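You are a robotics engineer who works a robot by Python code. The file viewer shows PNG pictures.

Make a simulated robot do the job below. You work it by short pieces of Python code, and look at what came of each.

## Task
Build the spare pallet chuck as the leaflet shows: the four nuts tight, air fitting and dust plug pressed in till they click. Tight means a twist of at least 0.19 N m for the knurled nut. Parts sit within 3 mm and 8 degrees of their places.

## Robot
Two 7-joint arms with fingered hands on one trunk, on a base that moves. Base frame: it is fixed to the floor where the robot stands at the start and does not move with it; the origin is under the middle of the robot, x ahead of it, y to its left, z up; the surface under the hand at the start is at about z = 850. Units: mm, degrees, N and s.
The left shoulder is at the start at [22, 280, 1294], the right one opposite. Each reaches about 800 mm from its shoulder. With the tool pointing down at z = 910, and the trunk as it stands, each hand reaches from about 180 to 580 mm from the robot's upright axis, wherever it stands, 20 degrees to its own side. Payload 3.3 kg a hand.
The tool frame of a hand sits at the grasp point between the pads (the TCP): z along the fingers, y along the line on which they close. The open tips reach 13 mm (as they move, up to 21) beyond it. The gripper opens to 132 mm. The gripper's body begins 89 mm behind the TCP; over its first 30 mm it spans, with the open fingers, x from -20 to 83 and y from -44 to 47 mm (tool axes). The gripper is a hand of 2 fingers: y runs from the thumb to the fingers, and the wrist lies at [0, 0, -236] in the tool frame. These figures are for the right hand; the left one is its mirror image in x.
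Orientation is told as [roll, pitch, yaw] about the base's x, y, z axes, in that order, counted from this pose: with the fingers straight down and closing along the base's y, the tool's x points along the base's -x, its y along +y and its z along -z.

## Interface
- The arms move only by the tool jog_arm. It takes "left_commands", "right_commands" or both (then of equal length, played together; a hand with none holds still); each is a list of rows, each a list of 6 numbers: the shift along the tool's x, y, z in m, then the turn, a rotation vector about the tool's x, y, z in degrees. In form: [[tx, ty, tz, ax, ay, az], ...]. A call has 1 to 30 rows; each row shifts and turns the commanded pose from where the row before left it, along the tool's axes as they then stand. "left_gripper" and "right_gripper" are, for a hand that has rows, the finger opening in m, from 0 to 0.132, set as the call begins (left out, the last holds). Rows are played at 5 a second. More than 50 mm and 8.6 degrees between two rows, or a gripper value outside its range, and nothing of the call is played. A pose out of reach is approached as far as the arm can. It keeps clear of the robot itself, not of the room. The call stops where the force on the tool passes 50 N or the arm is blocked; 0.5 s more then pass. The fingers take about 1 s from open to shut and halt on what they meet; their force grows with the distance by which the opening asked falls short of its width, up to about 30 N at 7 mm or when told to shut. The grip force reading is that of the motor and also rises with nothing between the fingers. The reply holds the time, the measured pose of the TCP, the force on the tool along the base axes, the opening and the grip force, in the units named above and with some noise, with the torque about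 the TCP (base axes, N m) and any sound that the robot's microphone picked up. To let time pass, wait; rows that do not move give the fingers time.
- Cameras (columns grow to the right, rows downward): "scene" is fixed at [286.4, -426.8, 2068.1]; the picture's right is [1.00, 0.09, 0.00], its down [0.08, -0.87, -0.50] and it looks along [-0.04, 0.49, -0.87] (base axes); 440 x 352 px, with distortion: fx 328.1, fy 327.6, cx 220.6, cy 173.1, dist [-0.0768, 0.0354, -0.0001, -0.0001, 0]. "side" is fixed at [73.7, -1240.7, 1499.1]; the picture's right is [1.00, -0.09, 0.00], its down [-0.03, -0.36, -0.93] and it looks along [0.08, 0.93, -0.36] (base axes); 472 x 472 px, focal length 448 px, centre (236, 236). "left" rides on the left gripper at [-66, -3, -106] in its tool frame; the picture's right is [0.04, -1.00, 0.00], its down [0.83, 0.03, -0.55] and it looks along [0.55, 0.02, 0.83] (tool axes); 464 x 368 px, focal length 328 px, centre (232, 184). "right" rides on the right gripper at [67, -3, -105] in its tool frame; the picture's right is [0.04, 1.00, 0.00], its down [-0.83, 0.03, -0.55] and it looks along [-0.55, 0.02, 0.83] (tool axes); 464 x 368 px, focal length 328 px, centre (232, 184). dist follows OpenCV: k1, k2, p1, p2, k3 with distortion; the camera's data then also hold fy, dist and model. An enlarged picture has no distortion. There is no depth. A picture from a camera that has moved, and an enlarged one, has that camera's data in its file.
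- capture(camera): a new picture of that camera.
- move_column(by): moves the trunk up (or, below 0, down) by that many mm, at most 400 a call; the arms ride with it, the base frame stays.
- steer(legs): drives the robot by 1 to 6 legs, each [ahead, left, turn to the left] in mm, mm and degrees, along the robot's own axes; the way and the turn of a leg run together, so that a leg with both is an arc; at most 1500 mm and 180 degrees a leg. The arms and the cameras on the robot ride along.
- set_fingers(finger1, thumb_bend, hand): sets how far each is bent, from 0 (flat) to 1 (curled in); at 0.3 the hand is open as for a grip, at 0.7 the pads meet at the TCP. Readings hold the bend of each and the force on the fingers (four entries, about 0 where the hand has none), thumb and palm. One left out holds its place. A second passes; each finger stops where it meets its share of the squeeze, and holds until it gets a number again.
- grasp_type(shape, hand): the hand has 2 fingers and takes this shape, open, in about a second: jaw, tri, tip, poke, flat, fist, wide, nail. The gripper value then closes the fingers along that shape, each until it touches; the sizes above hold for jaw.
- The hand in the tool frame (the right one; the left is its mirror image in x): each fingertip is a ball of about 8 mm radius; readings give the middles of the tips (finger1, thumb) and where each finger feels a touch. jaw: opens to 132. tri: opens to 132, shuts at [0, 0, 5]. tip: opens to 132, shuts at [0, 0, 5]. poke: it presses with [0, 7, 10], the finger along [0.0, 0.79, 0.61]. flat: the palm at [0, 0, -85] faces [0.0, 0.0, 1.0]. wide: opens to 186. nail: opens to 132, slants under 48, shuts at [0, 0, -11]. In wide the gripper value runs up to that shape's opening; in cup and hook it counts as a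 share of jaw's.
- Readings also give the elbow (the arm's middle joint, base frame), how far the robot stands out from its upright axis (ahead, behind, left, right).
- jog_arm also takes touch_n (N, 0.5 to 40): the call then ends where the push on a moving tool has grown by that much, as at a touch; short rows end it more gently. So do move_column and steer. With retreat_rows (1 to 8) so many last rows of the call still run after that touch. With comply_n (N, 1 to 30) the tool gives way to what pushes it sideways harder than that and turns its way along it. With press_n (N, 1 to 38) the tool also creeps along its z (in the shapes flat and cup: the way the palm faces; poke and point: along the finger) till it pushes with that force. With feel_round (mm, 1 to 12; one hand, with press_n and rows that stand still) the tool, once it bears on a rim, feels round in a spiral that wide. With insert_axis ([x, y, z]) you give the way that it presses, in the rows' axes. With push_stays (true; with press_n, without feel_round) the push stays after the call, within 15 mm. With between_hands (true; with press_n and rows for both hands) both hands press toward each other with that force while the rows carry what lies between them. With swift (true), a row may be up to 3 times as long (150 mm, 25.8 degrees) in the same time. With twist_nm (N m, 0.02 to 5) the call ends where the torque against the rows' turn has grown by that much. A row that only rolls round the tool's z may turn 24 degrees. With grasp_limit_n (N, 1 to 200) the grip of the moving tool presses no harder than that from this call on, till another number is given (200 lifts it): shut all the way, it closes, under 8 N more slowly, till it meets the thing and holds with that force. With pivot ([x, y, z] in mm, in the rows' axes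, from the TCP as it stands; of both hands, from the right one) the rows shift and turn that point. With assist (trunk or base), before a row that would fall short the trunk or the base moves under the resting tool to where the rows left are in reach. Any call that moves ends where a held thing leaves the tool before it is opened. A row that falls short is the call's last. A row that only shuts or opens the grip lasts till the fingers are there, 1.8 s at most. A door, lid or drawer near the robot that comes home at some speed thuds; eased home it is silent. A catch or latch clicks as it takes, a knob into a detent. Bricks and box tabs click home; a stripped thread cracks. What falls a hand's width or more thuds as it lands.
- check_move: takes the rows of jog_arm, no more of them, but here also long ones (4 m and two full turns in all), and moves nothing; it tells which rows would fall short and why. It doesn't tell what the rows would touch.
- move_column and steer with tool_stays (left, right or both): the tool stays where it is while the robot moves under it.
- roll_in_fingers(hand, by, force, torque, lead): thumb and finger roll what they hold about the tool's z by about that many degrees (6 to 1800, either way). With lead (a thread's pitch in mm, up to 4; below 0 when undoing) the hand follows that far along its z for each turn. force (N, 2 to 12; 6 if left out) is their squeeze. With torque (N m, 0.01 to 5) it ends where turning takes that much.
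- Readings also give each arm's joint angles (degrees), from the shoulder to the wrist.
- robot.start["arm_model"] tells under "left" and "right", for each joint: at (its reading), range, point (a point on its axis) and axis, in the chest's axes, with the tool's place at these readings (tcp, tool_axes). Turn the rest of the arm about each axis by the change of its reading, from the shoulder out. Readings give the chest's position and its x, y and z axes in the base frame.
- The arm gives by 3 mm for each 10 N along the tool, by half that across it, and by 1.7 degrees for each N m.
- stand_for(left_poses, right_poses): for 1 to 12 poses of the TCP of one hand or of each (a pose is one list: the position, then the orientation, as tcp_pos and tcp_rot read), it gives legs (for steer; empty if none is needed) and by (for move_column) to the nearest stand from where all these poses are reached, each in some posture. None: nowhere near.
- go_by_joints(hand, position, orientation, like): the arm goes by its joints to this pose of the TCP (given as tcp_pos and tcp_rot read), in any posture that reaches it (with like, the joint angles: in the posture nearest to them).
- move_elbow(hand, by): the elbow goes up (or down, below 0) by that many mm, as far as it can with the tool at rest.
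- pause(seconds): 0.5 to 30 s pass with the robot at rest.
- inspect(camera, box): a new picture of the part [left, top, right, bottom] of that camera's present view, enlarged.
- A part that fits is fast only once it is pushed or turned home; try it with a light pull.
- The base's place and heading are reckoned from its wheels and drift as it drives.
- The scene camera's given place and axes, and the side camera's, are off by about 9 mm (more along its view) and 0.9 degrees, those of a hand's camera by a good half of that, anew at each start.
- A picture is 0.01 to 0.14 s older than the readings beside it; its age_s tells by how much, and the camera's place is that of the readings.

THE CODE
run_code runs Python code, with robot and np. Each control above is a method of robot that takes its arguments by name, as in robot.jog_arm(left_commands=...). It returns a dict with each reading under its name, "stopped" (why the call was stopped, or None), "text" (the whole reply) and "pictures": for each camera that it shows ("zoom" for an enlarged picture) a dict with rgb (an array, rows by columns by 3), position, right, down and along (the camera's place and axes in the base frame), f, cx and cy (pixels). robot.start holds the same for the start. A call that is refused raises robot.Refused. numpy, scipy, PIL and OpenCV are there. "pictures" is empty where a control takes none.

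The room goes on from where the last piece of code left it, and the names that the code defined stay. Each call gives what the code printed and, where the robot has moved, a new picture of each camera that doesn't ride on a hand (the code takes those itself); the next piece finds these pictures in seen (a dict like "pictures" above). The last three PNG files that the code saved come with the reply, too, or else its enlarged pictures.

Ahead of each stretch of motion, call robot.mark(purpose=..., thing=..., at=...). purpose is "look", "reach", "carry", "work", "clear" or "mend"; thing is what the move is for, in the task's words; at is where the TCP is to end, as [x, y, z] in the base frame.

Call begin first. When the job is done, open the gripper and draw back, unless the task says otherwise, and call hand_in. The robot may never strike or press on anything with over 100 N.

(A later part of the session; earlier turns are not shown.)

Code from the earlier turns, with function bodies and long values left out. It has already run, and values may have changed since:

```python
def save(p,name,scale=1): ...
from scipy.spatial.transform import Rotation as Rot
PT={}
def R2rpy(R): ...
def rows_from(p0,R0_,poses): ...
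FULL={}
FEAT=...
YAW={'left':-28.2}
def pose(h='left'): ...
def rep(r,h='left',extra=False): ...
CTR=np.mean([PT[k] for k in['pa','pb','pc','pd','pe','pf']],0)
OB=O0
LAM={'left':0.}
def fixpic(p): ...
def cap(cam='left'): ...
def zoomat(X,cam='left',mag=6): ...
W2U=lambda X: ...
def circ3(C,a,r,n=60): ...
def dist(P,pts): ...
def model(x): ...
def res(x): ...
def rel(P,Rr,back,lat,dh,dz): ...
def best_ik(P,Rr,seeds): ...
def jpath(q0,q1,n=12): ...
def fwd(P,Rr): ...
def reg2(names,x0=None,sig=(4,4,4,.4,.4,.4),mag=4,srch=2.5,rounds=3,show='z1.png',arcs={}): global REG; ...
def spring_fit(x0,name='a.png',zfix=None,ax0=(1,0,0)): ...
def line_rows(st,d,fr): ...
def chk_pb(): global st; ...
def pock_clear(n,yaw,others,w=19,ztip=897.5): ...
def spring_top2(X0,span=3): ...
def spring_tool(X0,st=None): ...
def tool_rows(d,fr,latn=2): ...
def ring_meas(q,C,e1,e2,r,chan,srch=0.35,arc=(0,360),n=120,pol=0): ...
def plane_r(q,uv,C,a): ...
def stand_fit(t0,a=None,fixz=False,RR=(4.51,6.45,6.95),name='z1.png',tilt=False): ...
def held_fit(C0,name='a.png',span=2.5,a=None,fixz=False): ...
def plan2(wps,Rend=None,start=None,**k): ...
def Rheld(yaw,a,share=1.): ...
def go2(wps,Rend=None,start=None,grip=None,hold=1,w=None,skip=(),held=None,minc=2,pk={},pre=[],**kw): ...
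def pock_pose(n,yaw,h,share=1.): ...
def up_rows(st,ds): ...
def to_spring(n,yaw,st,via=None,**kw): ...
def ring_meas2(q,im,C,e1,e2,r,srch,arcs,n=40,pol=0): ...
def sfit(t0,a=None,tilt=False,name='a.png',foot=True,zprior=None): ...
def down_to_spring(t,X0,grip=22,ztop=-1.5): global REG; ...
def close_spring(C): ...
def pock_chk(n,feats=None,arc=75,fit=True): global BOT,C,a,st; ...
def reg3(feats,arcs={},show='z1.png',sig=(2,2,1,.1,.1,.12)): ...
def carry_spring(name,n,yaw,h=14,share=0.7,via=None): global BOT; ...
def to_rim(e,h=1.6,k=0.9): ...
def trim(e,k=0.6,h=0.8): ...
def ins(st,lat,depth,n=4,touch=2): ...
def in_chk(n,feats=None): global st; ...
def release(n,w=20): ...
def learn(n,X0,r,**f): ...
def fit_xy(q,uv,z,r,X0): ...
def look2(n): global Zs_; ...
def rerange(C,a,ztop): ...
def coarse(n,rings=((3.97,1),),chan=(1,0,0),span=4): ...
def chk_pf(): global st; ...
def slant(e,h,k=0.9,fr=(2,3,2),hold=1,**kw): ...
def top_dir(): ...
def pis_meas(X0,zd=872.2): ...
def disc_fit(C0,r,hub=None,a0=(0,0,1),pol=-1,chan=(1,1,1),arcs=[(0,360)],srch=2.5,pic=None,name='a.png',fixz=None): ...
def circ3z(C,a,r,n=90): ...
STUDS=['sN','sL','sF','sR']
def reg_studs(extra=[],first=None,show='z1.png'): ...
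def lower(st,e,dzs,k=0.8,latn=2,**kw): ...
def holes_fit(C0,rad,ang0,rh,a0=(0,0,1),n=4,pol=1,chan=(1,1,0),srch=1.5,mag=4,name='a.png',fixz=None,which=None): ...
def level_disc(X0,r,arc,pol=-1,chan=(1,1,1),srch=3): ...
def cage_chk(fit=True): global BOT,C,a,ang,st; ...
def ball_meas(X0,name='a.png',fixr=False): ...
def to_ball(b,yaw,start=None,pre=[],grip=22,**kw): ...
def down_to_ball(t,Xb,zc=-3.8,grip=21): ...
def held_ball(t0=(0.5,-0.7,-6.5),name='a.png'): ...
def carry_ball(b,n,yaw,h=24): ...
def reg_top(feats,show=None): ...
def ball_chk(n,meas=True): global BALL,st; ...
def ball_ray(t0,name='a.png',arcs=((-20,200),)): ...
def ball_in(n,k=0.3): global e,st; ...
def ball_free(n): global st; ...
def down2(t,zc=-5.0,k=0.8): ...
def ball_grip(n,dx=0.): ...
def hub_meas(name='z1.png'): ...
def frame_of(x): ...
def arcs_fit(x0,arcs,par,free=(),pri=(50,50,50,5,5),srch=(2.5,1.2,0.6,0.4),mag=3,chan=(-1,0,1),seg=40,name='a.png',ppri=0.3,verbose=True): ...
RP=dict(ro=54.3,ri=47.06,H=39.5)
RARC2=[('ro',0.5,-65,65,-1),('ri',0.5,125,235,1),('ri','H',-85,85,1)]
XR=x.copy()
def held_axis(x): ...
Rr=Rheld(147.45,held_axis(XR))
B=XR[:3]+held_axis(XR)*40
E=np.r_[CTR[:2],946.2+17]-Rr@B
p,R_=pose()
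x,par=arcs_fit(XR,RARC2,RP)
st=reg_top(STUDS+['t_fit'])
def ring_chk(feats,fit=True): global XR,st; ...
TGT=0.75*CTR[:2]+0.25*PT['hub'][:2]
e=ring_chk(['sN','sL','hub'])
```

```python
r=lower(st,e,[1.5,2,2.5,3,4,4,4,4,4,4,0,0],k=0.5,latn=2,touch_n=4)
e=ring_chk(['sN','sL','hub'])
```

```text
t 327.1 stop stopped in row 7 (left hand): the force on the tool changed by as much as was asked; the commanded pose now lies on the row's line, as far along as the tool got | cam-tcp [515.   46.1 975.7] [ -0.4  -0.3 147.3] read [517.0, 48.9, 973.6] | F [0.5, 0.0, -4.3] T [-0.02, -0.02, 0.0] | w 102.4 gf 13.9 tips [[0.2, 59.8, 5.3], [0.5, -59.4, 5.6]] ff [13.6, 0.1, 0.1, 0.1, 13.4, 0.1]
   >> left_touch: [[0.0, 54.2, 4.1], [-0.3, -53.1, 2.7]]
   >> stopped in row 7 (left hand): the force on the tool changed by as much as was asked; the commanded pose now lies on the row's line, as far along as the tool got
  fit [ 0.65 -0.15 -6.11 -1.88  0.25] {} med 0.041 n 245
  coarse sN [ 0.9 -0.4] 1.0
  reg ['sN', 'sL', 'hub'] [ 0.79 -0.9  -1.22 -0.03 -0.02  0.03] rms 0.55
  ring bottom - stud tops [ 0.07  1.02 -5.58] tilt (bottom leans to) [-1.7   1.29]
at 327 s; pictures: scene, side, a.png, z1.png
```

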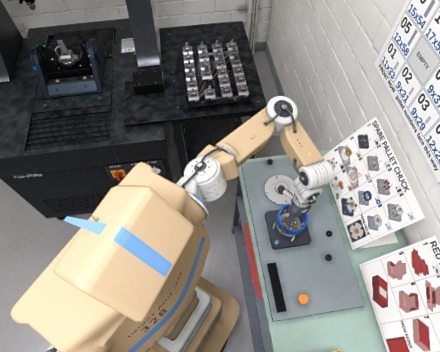

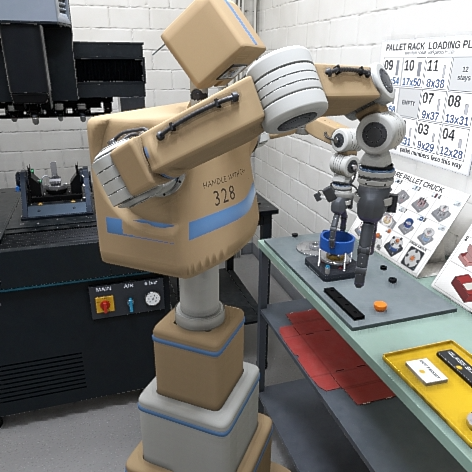

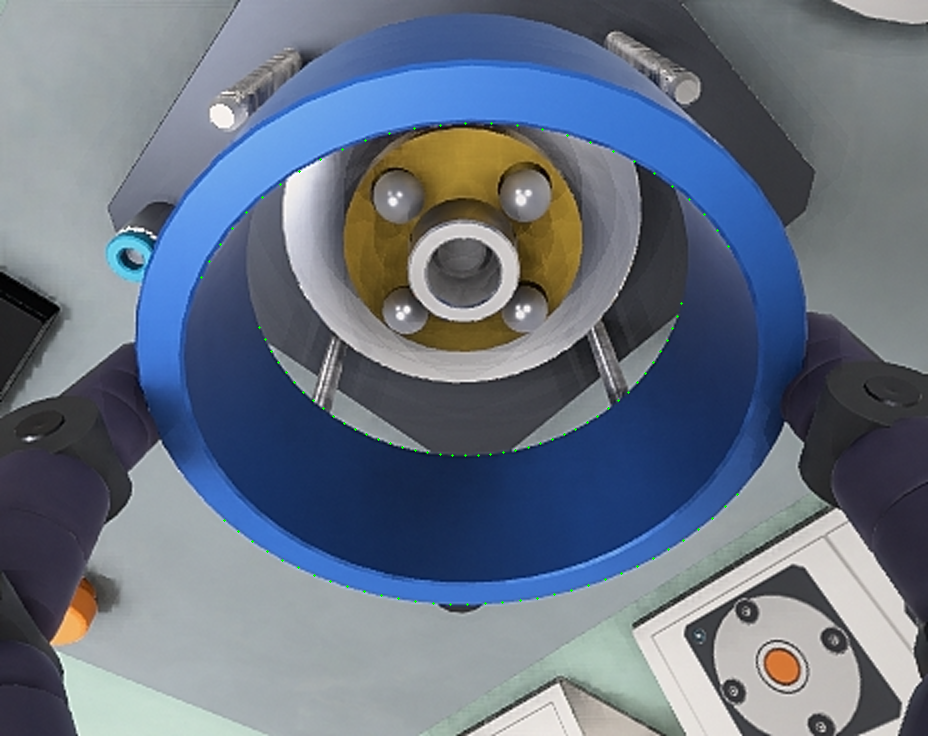

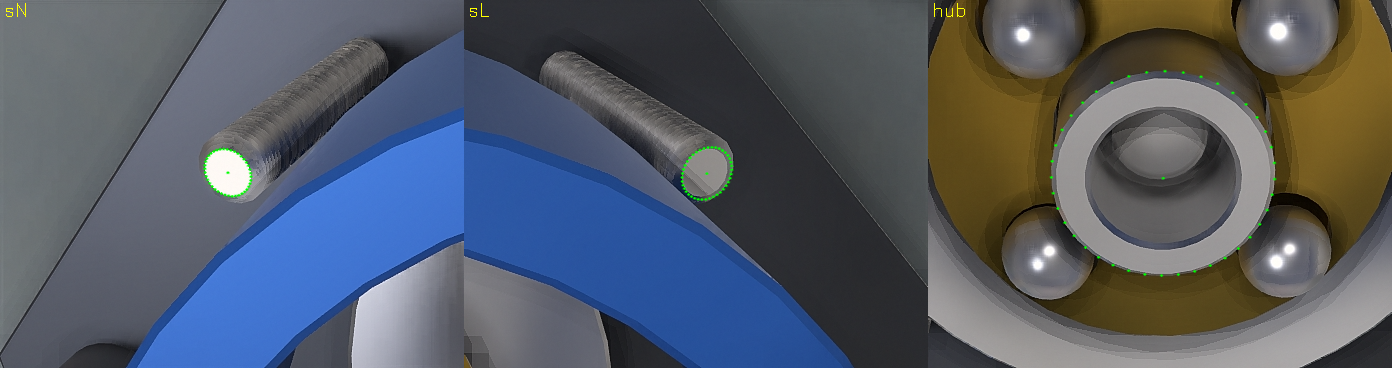

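```python
def ring_rows(dzs,k=0.75,latn=3,kr=1.0):
    a=held_axis(XR);Rr=Rheld(R2rpy(st[1])[2],a);rv=Rot.from_matrix(st[1].T@Rr).as_rotvec()*kr;B=XR[:3]+a*40
    Pt=np.r_[TGT,0]-Rr@B;lat=np.r_[(Pt-st[0])[:2],0]*k;poses=[];z=0
    for i,d in enumerate(dzs):
        s=min(1,(i+1)/latn);z+=d;poses.append((st[0]+lat*s-[0,0,z],st[1]@Rot.from_rotvec(rv*s).as_matrix()))
    print('  lat',lat.round(2),'rot',np.degrees(rv).round(2));return rows_from(st[0],st[1],poses)
r=rep(robot.jog_arm(left_commands=ring_rows([1,2,3,4,5,5,4,2,0,0]),touch_n=5))
e=ring_chk(['sN','sL','hub','t_fit'])
```

```text
lat [-0.81 -0.19  0.  ] rot [-0.17  2.12 -0.01]
t 329.2 stop None | cam-tcp [512.   47.2 949.1] [ -0.4   2.1 147.3] read [513.3, 49.0, 946.6] | F [0.5, -0.1, -2.7] T [0.02, -0.01, -0.02] | w 102.4 gf 13.2 tips [[0.2, 59.8, 5.3], [0.5, -59.4, 5.6]] ff [13.6, 0.1, 0.0, 0.0, 13.6, 0.1]
   >> left_mean force: [0.49, -0.28, -3.19]
   >> left_touch: [[-0.3, 53.6, 6.4], [0.2, -53.2, 2.8]]
  fit [ 0.68 -0.22 -6.02 -2.48  0.15] {} med 0.058 n 245
  coarse sN [ 1.4 -1.3] 1.0
  reg ['sN', 'sL', 'hub', 't_fit'] [ 1.49 -1.87 -1.25 -0.08  0.04  0.01] rms 0.98
  ring bottom - stud tops [ -1.43   0.59 -32.28] tilt (bottom leans to) [-0.25  0.38]
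at 329 s; pictures: scene, side, a.png, z1.png
```

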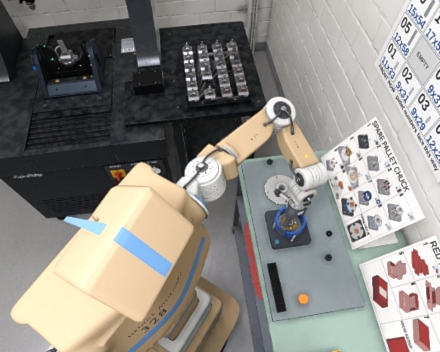

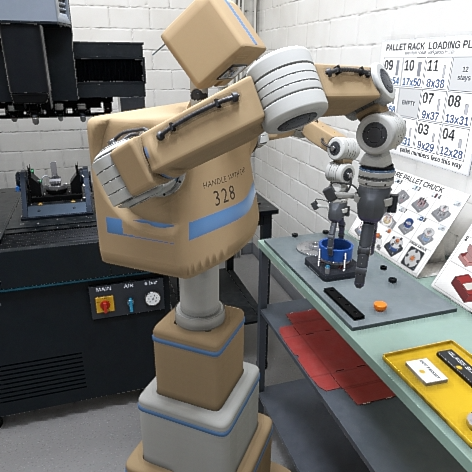

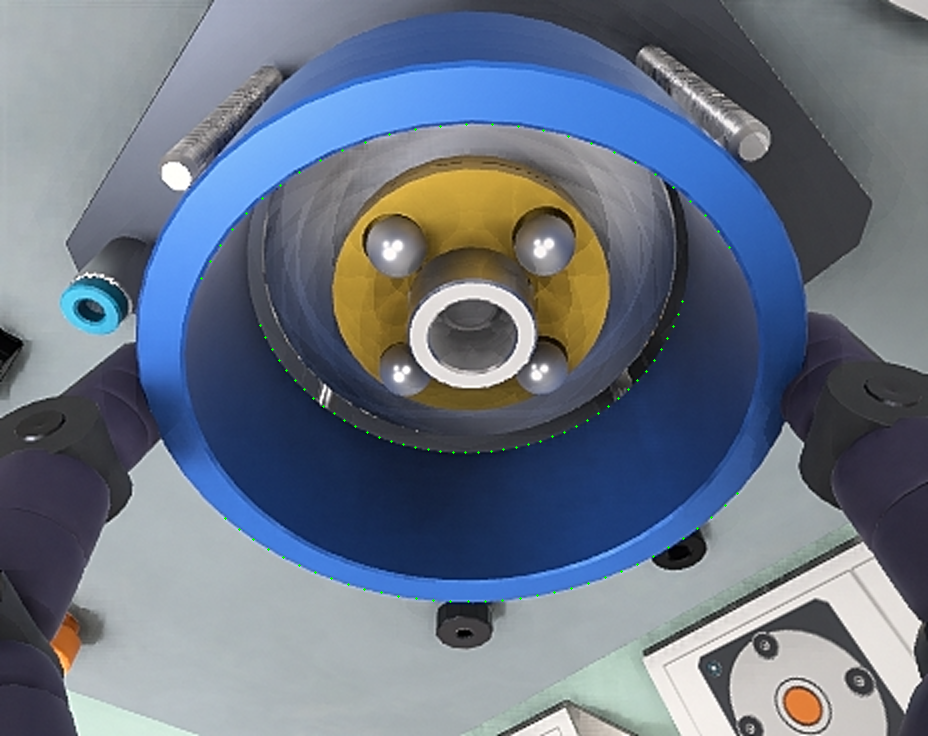

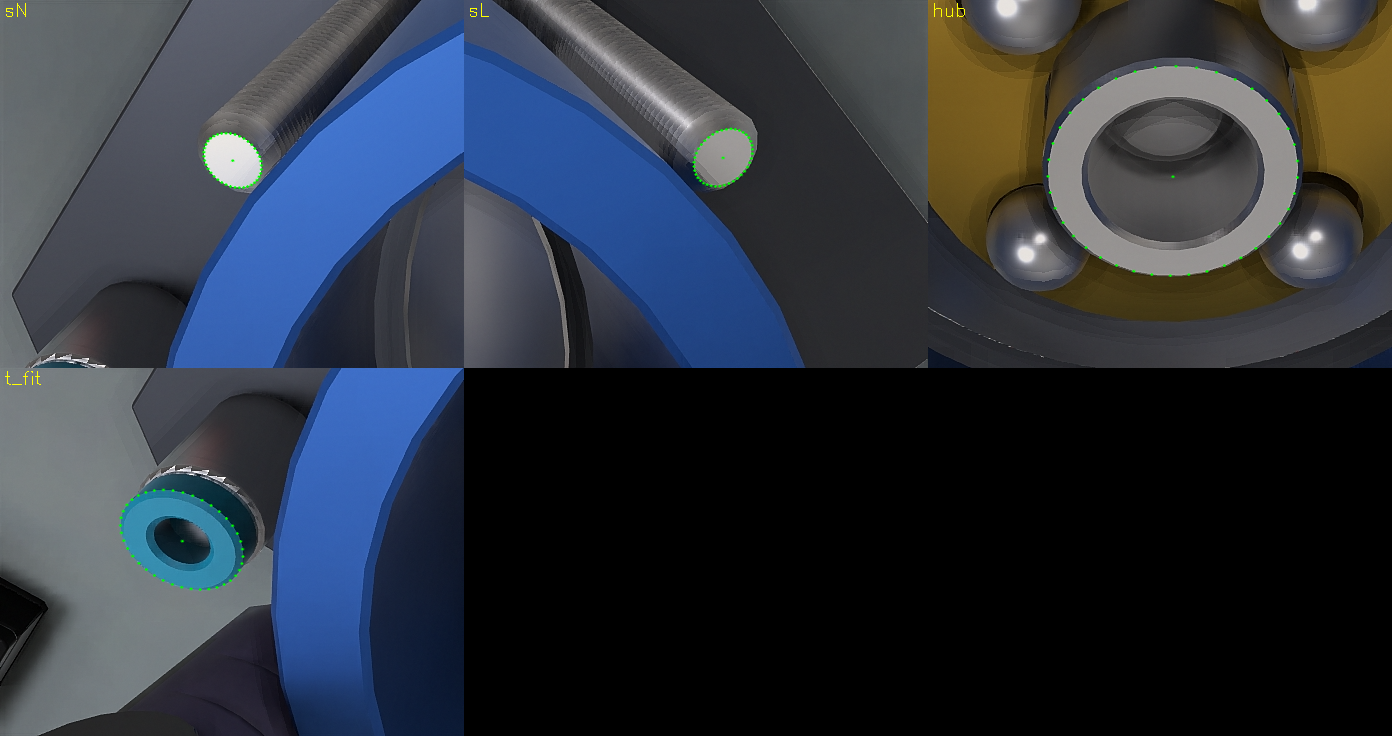

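```python
TGT=0.4*CTR[:2]+0.6*PT['hub'][:2]
r=rep(robot.jog_arm(left_commands=ring_rows([1.7,1.8,0],k=0.55,latn=2,kr=0.6),touch_n=5))
e=ring_chk(['sN','sL','hub','t_fit'])
p,R_=pose();B=XR[:3]+held_axis(XR)*40;a=st[1].T@[0,0,-1.];tp=st[1].T@(np.r_[PT['hub'][:2],907.7]-st[0])
xh,_=arcs_fit(np.r_[st[1].T@(PT['hub']-st[0]),np.degrees(a[:2])],[('r',0,-100,100,-1,(1,1,1))],dict(r=12.93),pri=(5,5,0.3,.01,.01),srch=(0.6,0.4),mag=4,seg=100,name=None)
print('ring bottom - hub axis (world)',(st[1]@(B-xh[:3])).round(2))
save(zoomat(p+R_@(B+[40,0,0]),'left',3),'z2.png',2)
```

```text
lat [ 0.59 -0.12  0.  ] rot [-0.11  0.25  0.  ]
t 330.0 stop None | cam-tcp [513.7  45.6 945. ] [ -0.2   2.1 147.2] read [516.3, 48.1, 942.8] | F [0.6, 0.3, -2.3] T [-0.03, -0.01, -0.01] | w 102.4 gf 14.3 tips [[0.2, 59.8, 5.3], [0.5, -59.4, 5.6]] ff [13.6, 0.1, 0.0, 0.0, 13.5, 0.0]
   >> left_touch: [[0.4, 53.8, 6.8], [-0.8, -53.6, 2.2]]
  fit [ 0.74 -0.23 -6.02 -2.93  0.17] {} med 0.057 n 245
  coarse sN [ 1.6 -1. ] 1.0
  reg ['sN', 'sL', 'hub', 't_fit'] [ 1.68 -1.45 -0.86 -0.01  0.02  0.01] rms 0.92
  ring bottom - stud tops [  0.46  -0.57 -36.05] tilt (bottom leans to) [-0.68  0.5 ]
  fit [-1.78 -0.47 14.3  -2.09  0.23] {} med 0.058 n 37
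ring bottom - hub axis (world) [  0.85  -0.88 -19.6 ]
at 330 s; pictures: scene, side, a.png, z1.png, z2.png
```

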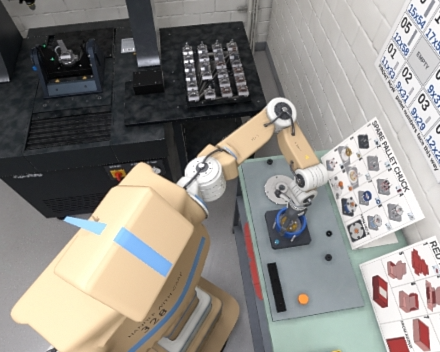

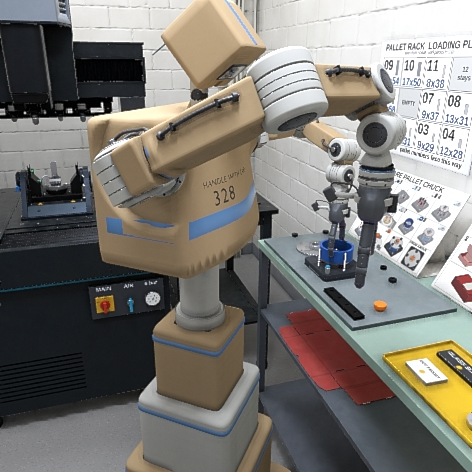

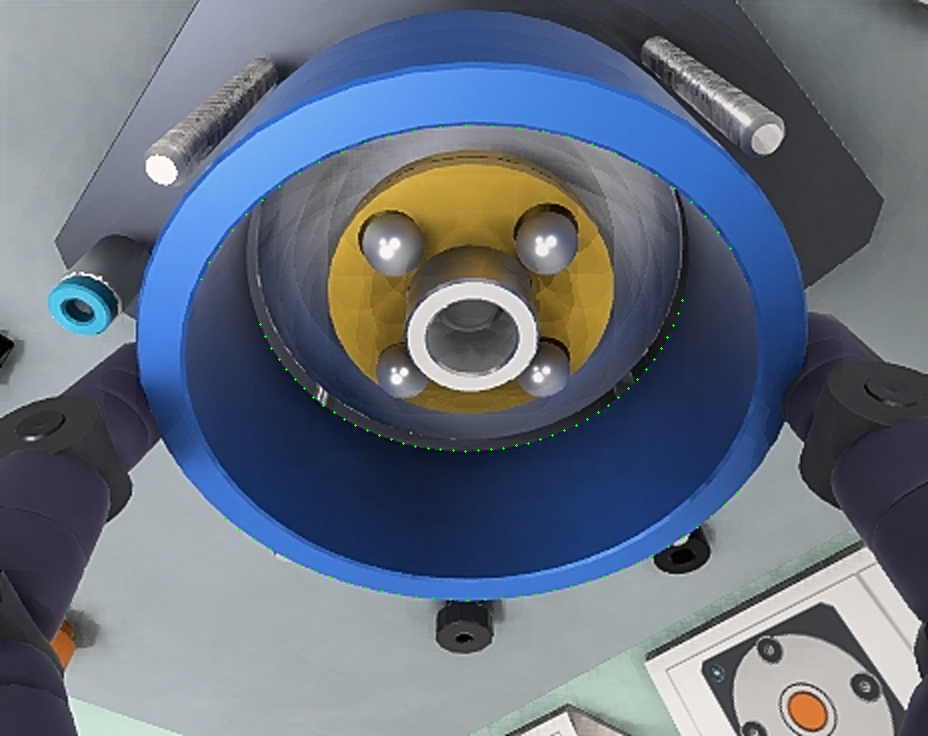

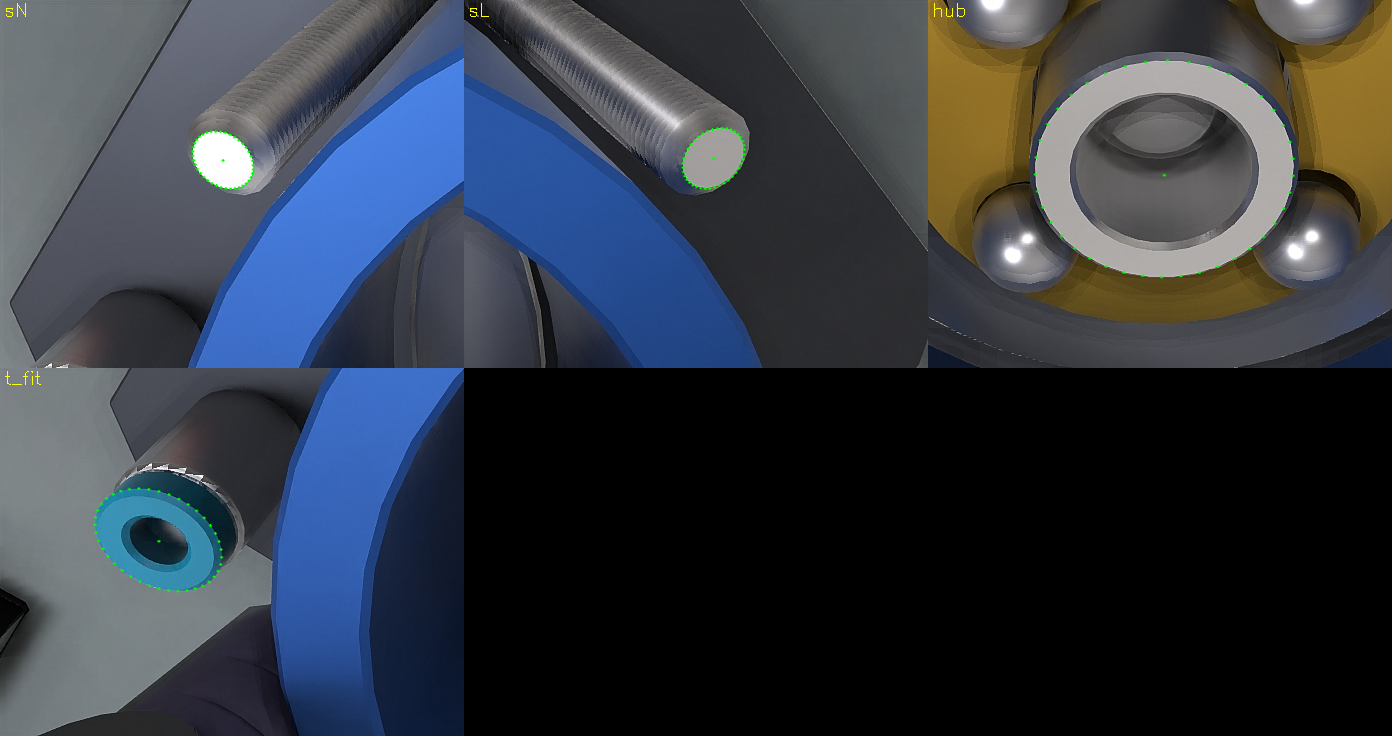

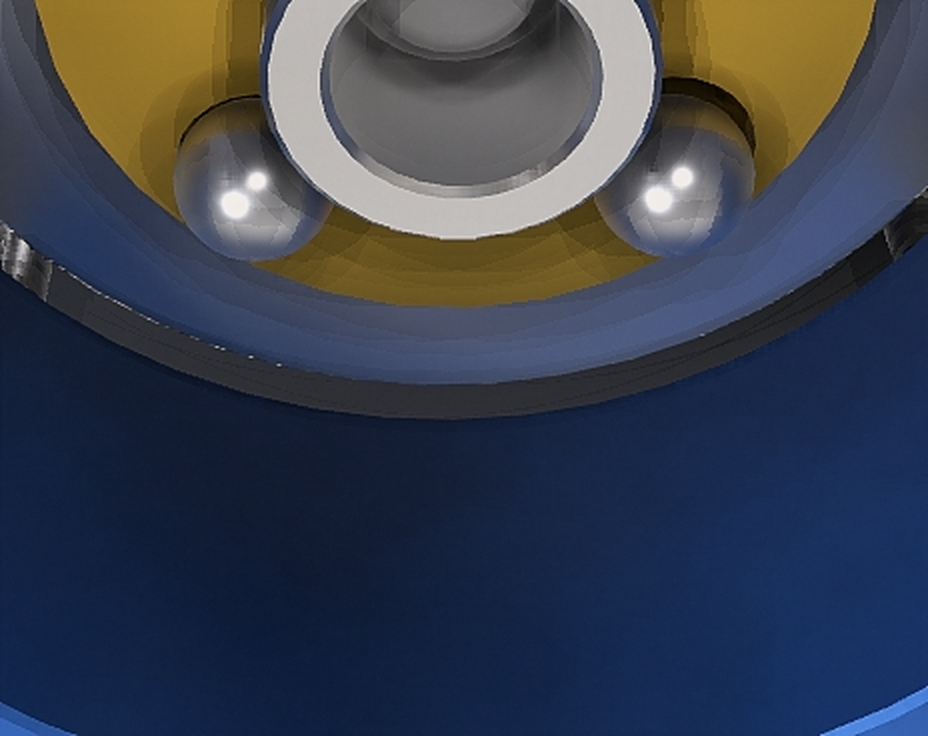

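```python
TGT=0.2*CTR[:2]+0.8*PT['hub'][:2]
r=rep(robot.jog_arm(left_commands=ring_rows([0.8,1.2,1.5,2,2,2.5,0],k=0.25,latn=2,kr=0.0),touch_n=3))
e=ring_chk(['sN','sL','hub','t_fit'])
```

```text
lat [-0.25  0.24  0.  ] rot [-0.  0.  0.]
t 331.6 stop None | cam-tcp [513.9  46.8 934.8] [ -0.4   2.  147.3] read [515.3, 47.4, 932.3] | F [0.0, -0.2, -2.3] T [-0.02, 0.01, 0.02] | w 102.4 gf 14.0 tips [[0.2, 59.8, 5.3], [0.5, -59.4, 5.6]] ff [13.7, 0.0, 0.0, 0.0, 13.5, 0.0]
   >> left_touch: [[0.5, 53.8, 6.1], [-0.2, -53.1, 2.5]]
  fit [ 0.84 -0.22 -5.68 -2.51  0.18] {} med 0.035 n 196
  coarse sN [ 1.2 -1.4] 1.0
  reg ['sN', 'sL', 'hub', 't_fit'] [ 1.21 -1.95 -1.11 -0.08 -0.03 -0.06] rms 0.67
  ring bottom - stud tops [  0.72  -0.32 -46.71] tilt (bottom leans to) [-0.25  0.35]
at 332 s; pictures: scene, side, a.png, z1.png
```

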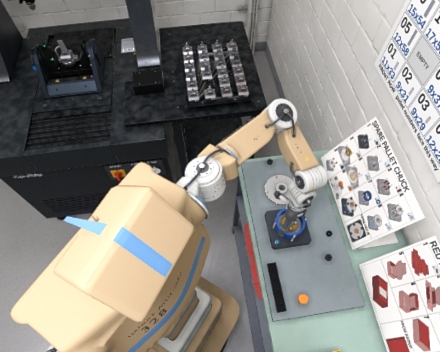

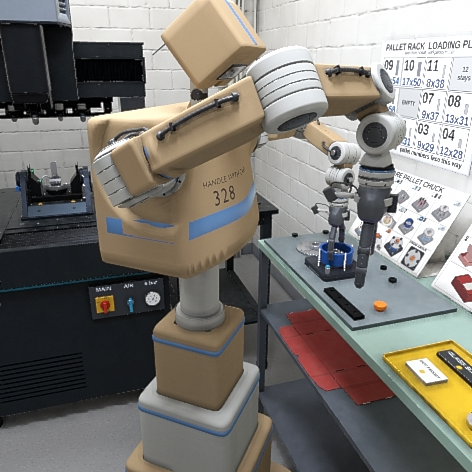

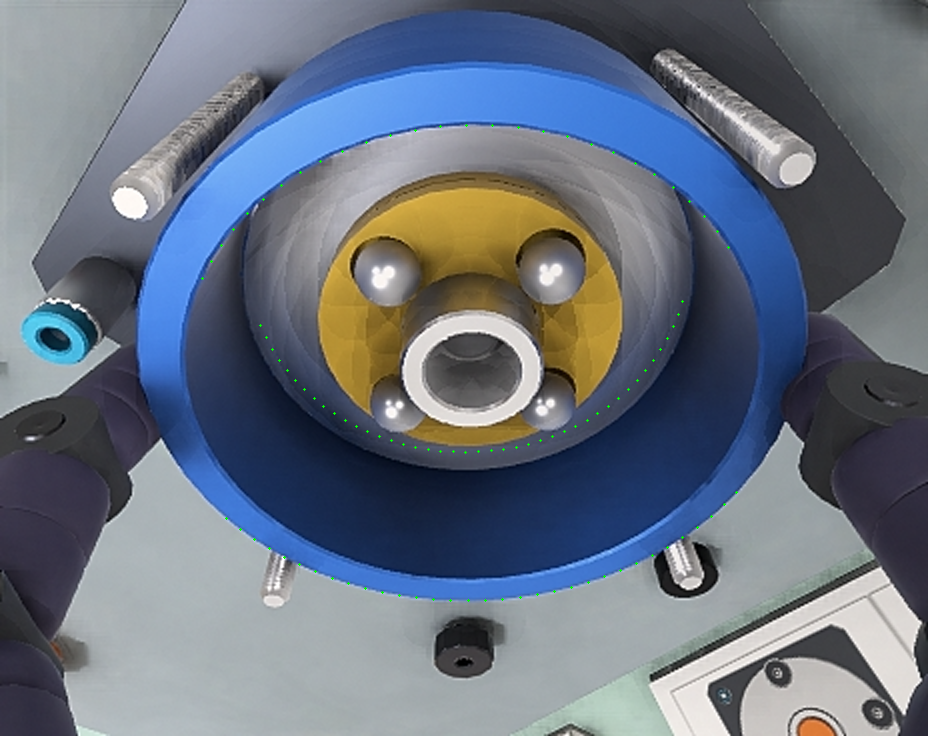

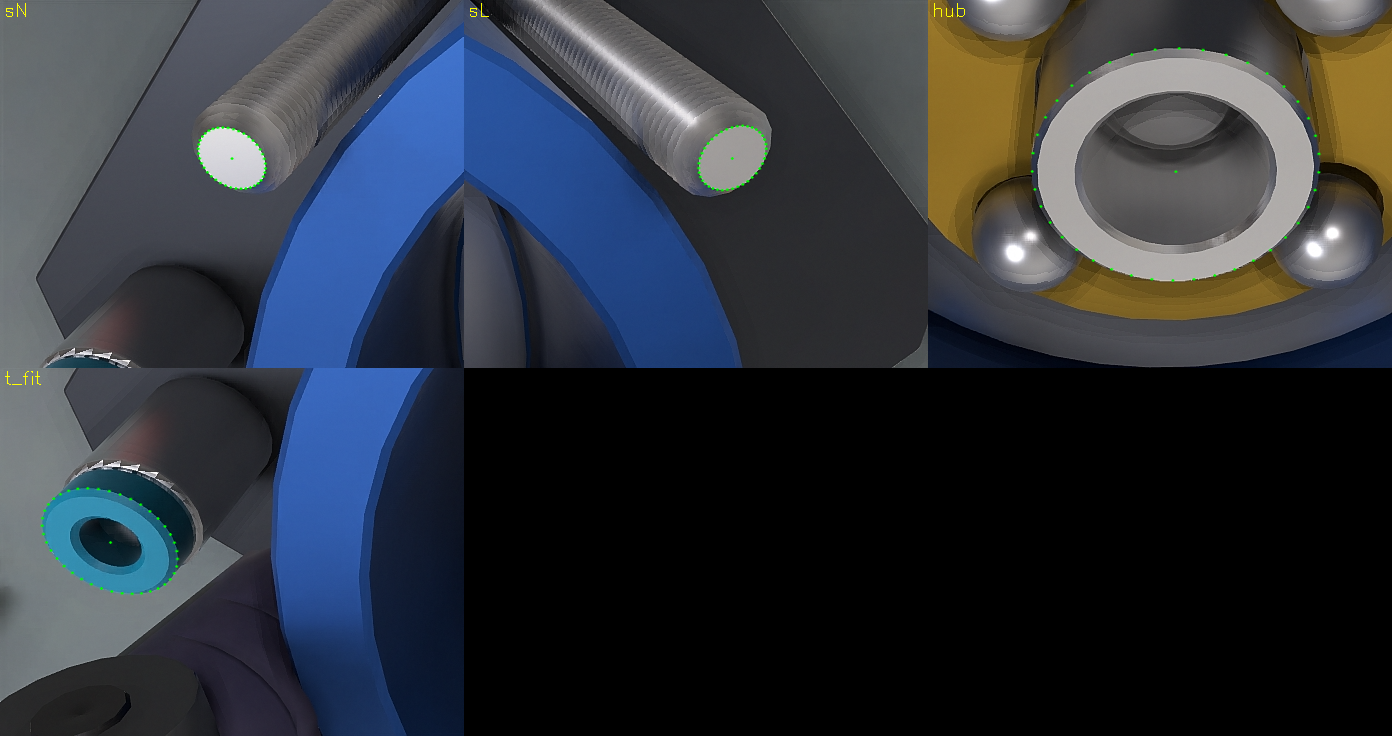

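```python
RARC2=[('ro',0.5,-65,65,-1),('ri',0.5,125,235,1)]
r=rep(robot.jog_arm(left_commands=up_rows(st,[-3,-3.5,-3,-2,-1.2,-1,-0.8,-0.7,0]),touch_n=4))
XR,_=arcs_fit(XR,RARC2,RP,pri=(1,1,0.5,1,1))
e=ring_chk(STUDS+['hub','t_fit'],fit=False)
cap('side');save(zoomat(np.r_[CTR[:2],915],'side',6),'z2.png',2)
```

```text
t 333.6 stop None | cam-tcp [513.   46.5 921.1] [ -0.3   2.  147.2] read [514.9, 48.7, 919.8] | F [-0.7, 0.2, -1.8] T [-0.02, 0.01, -0.01] | w 102.4 gf 13.7 tips [[0.2, 59.8, 5.3], [0.5, -59.4, 5.6]] ff [13.6, 0.1, 0.0, 0.0, 13.6, 0.0]
   >> left_touch: [[-0.1, 54.0, 5.8], [0.1, -53.3, 3.5]]
  fit [ 0.83 -0.21 -5.68 -2.5   0.15] {} med 0.026 n 145
  coarse sN [ 1.6 -1.5] 1.0
  reg ['sN', 'sL', 'sF', 'sR', 'hub', 't_fit'] [ 1.46 -1.6  -0.18 -0.05 -0.1  -0.06] rms 0.80
  ring bottom - stud tops [  0.17  -0.2  -59.47] tilt (bottom leans to) [-0.21  0.37]
at 334 s; pictures: scene, side, a.png, z1.png, z2.png
```

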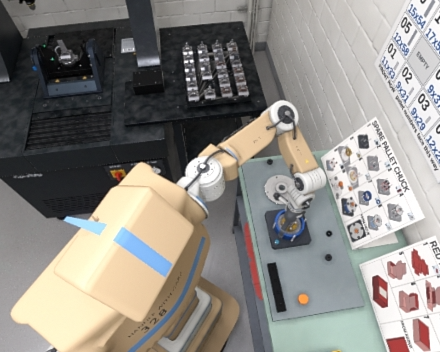

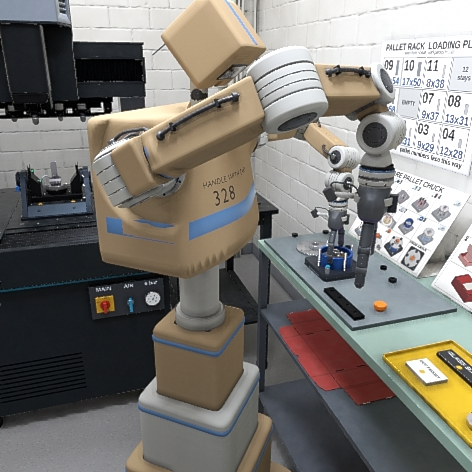

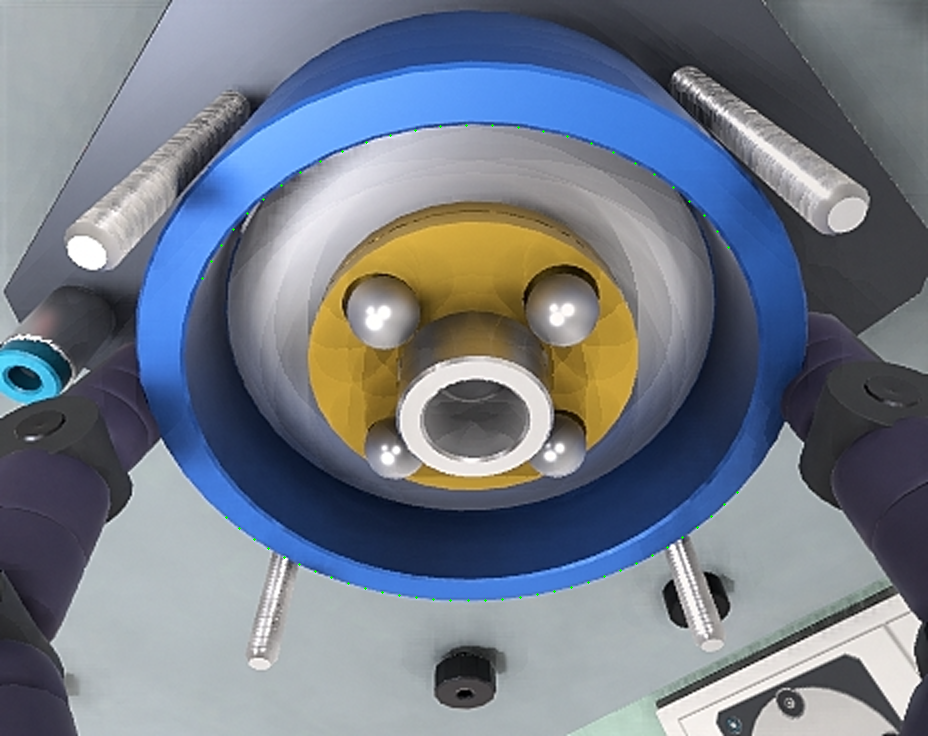

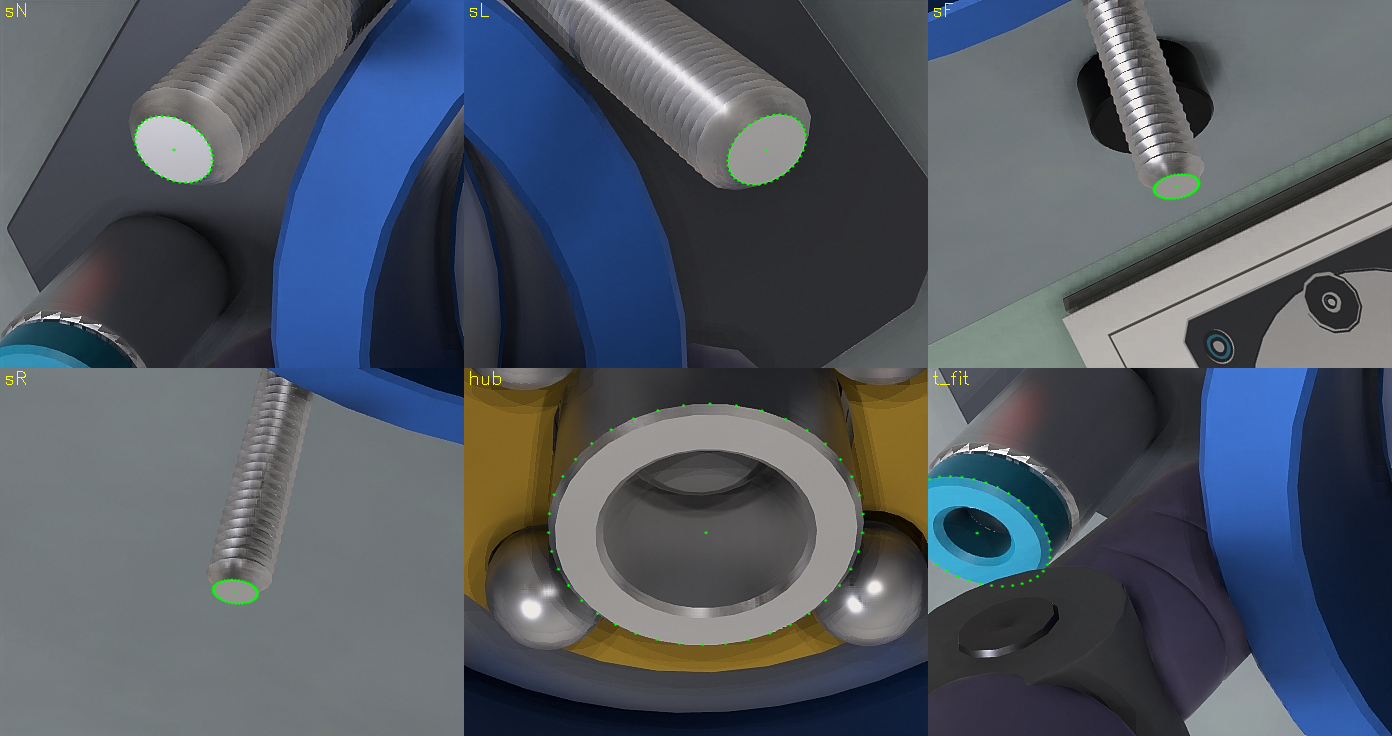

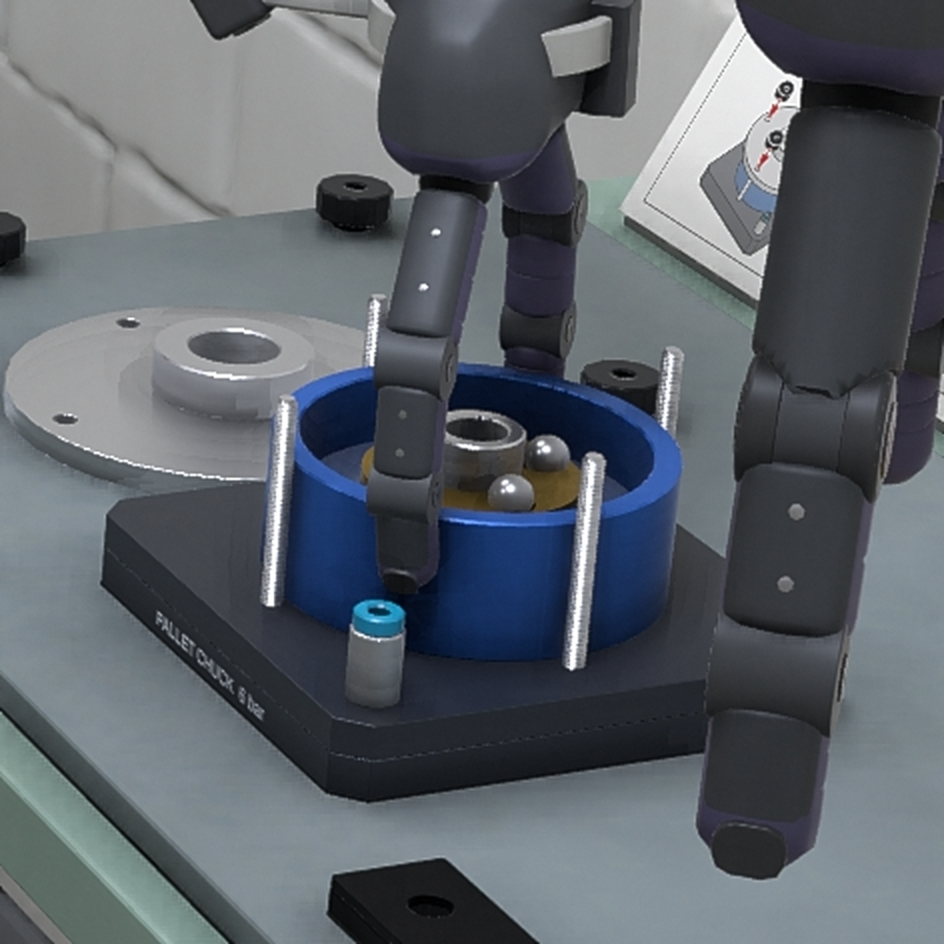

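```python
r=rep(robot.jog_arm(left_commands=up_rows(st,[-0.6,-0.6,0,0]),touch_n=4))
print(r.get('left_mean force'))
robot.mark(purpose='clear',thing='blue ring',at=[float(CTR[0]),float(CTR[1]),950.])
r=rep(robot.jog_arm(left_commands=[[0.]*6]*3+up_rows(st,[5,11,12]),left_gripper=0.115))
st=reg_top(STUDS+['hub','t_fit'],show='z1.png')
a=st[1].T@[0,0,-1.];x,_=arcs_fit(np.r_[st[1].T@(np.r_[CTR[:2],926.3]-st[0]),np.degrees(a[:2])],[('ro',0.5,-95,95,-1),('ri',0.5,125,235,1)],RP,pri=(3,3,3,1,1))
print('ring top',(st[0]+st[1]@x[:3]).round(2),np.degrees((st[1]@held_axis(x))[:2]).round(2),CTR)
```

```text
t 334.9 stop stopped in row 4 (left hand): the force on the tool changed by as much as was asked; the commanded pose now lies on the row's line, as far along as the tool got | cam-tcp [514.2  45.9 920.6] [ -0.2   2.1 147.3] read [515.0, 49.5, 918.8] | F [0.3, -0.4, -0.1] T [-0.1, 0.06, -0.02] | w 102.5 gf 13.8 tips [[0.6, 58.9, 5.7], [0.5, -59.4, 5.6]] ff [13.3, 0.1, 0.0, 0.1, 13.4, 0.1]
   >> left_mean force: [0.9, 1.47, 1.16]
   >> left_touch: [[0.3, 54.2, 5.6], [0.3, -53.6, 3.8]]
   >> stopped in row 4 (left hand): the force on the tool changed by as much as was asked; the commanded pose now lies on the row's line, as far along as the tool got
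[0.9, 1.47, 1.16]
t 337.1 stop None | cam-tcp [514.2  47.3 948.2] [ -0.3   2.2 147.3] read [516.9, 49.2, 945.1] | F [-0.1, -0.1, 0.3] T [0.01, 0.01, -0.01] | w 115.1 gf 0.0 tips [[0.1, 66.4, 5.1], [-0.7, -65.8, 4.9]] ff [0.0, 0.1, 0.1, 0.0, 0.1, 0.0]
  coarse sN [ 1.1 -1.4] 1.0
  reg ['sN', 'sL', 'sF', 'sR', 'hub', 't_fit'] [ 0.99 -1.8  -0.77 -0.01 -0.09 -0.06] rms 0.68
  fit [-0.17  0.08 21.48 -2.1   0.4 ] {} med 0.031 n 165
ring top [515.86  45.13 926.03] [ 0.09 -0.16] [515.33966219  44.66340004 886.28564626]
at 337 s; pictures: scene, side, z1.png, a.png
```

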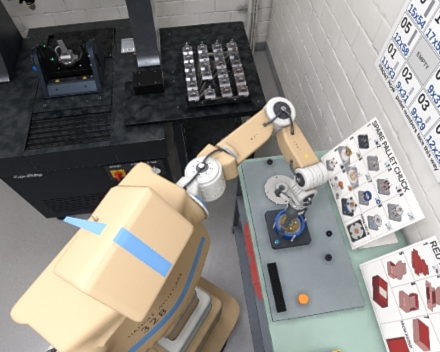

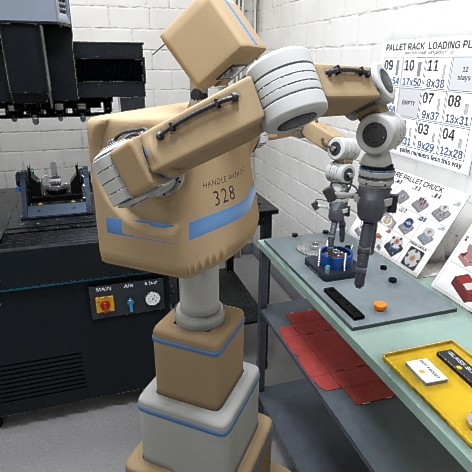

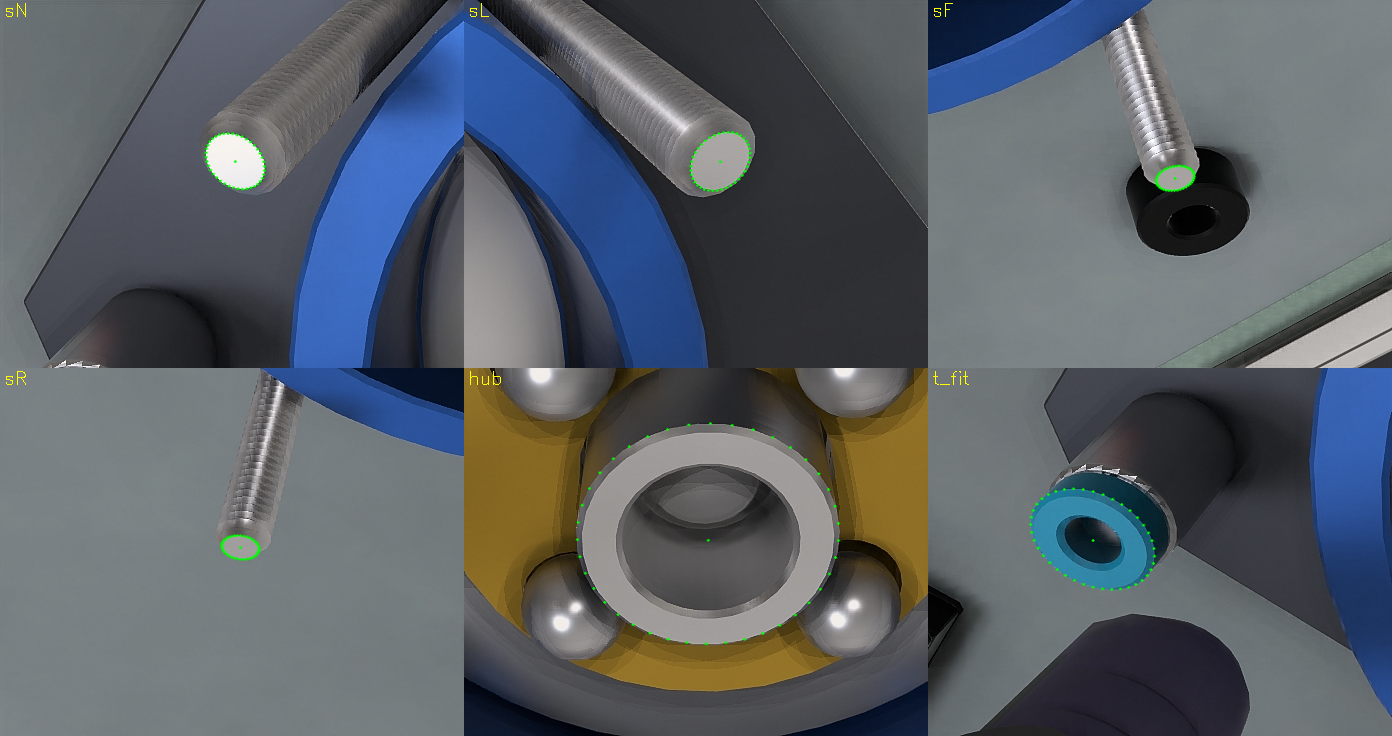

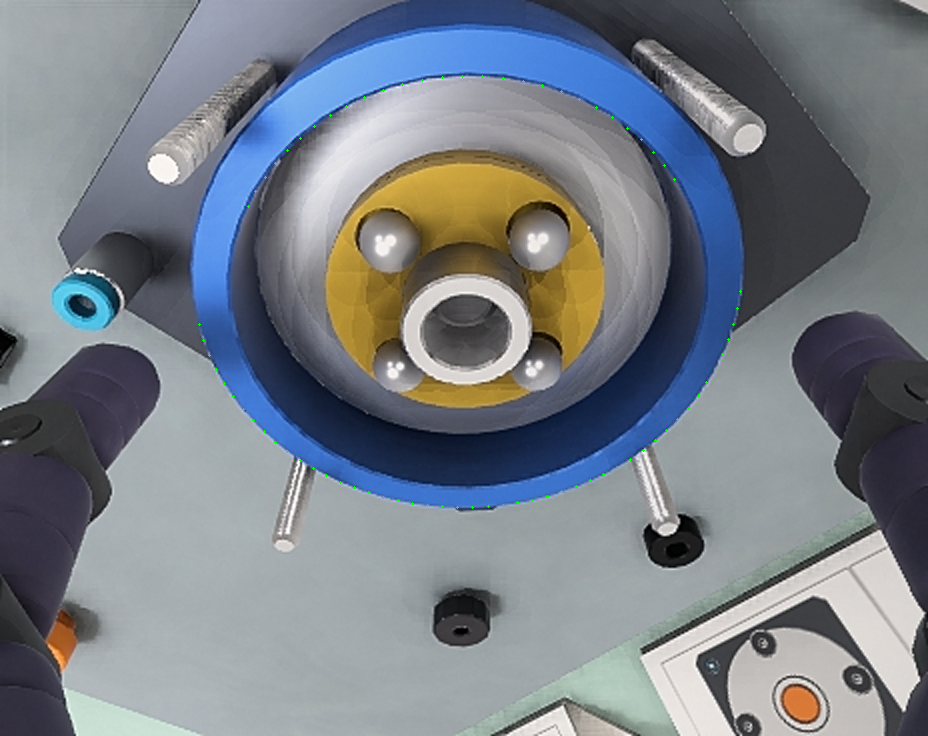

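```python
OB['ring']=(CTR[:2].copy(),54.5,926.3)
for k in ('in_kR','in_kL','in_kN','in_kF','cage','pisd'): OB.pop(k,None)
E=np.r_[PT['cvh'][:2],912.]
robot.mark(purpose='reach',thing='cover',at=[float(E[0]),float(E[1]),886.])
r=rep(robot.grasp_type(shape='tip',hand='left'));SHAPE='jaw'
p=st[0];YAW['left']=147.3;LAM['left']=0
r=go2([(np.r_[p[:2],976],147.3),(np.r_[p[:2]+(E[:2]-p[:2])*0.7,976],172),(np.r_[E[:2],945],181.5),(E,181.5)],start=st,pre=up_rows(st,[8]),grip=58,w=100,pk=dict(blend=20,v=34,ramp=1.5),minc=4)
save(FULL['left'],'a.png',2)
```

```text
t 338.0 stop None | cam-tcp [514.5  47.3 947.8] [ -0.3   2.1 147.3] read [517.3, 49.3, 944.7] | F [-0.8, -0.4, 0.4] T [0.0, 0.02, 0.01] | w 131.2 gf 0.0 tips [[-0.4, 74.3, 5.1], [-0.2, -73.8, 5.4]] ff [0.0, 0.0, 0.0, 0.0, 0.0, 0.1]
t 340.7 stop None | cam-tcp [493.5 211.9 912.2] [   0.1   -0.2 -178.5] read [493.6, 213.9, 909.4] | F [0.3, -0.2, -1.1] T [0.02, 0.0, 0.01] | w 57.1 gf 0.1 tips [[0.1, 36.6, 4.9], [0.1, -37.2, 5.2]] ff [0.1, 0.0, 0.1, 0.0, 0.0, 0.0]
   rows 11 clear (9.7, 'ring', 0) err [-0.7 -0.3  0.2] q [84.4, 101.6, -112.1, 97.7, -62.3, -2.4, 24.0]
at 341 s; pictures: scene, side, a.png
```

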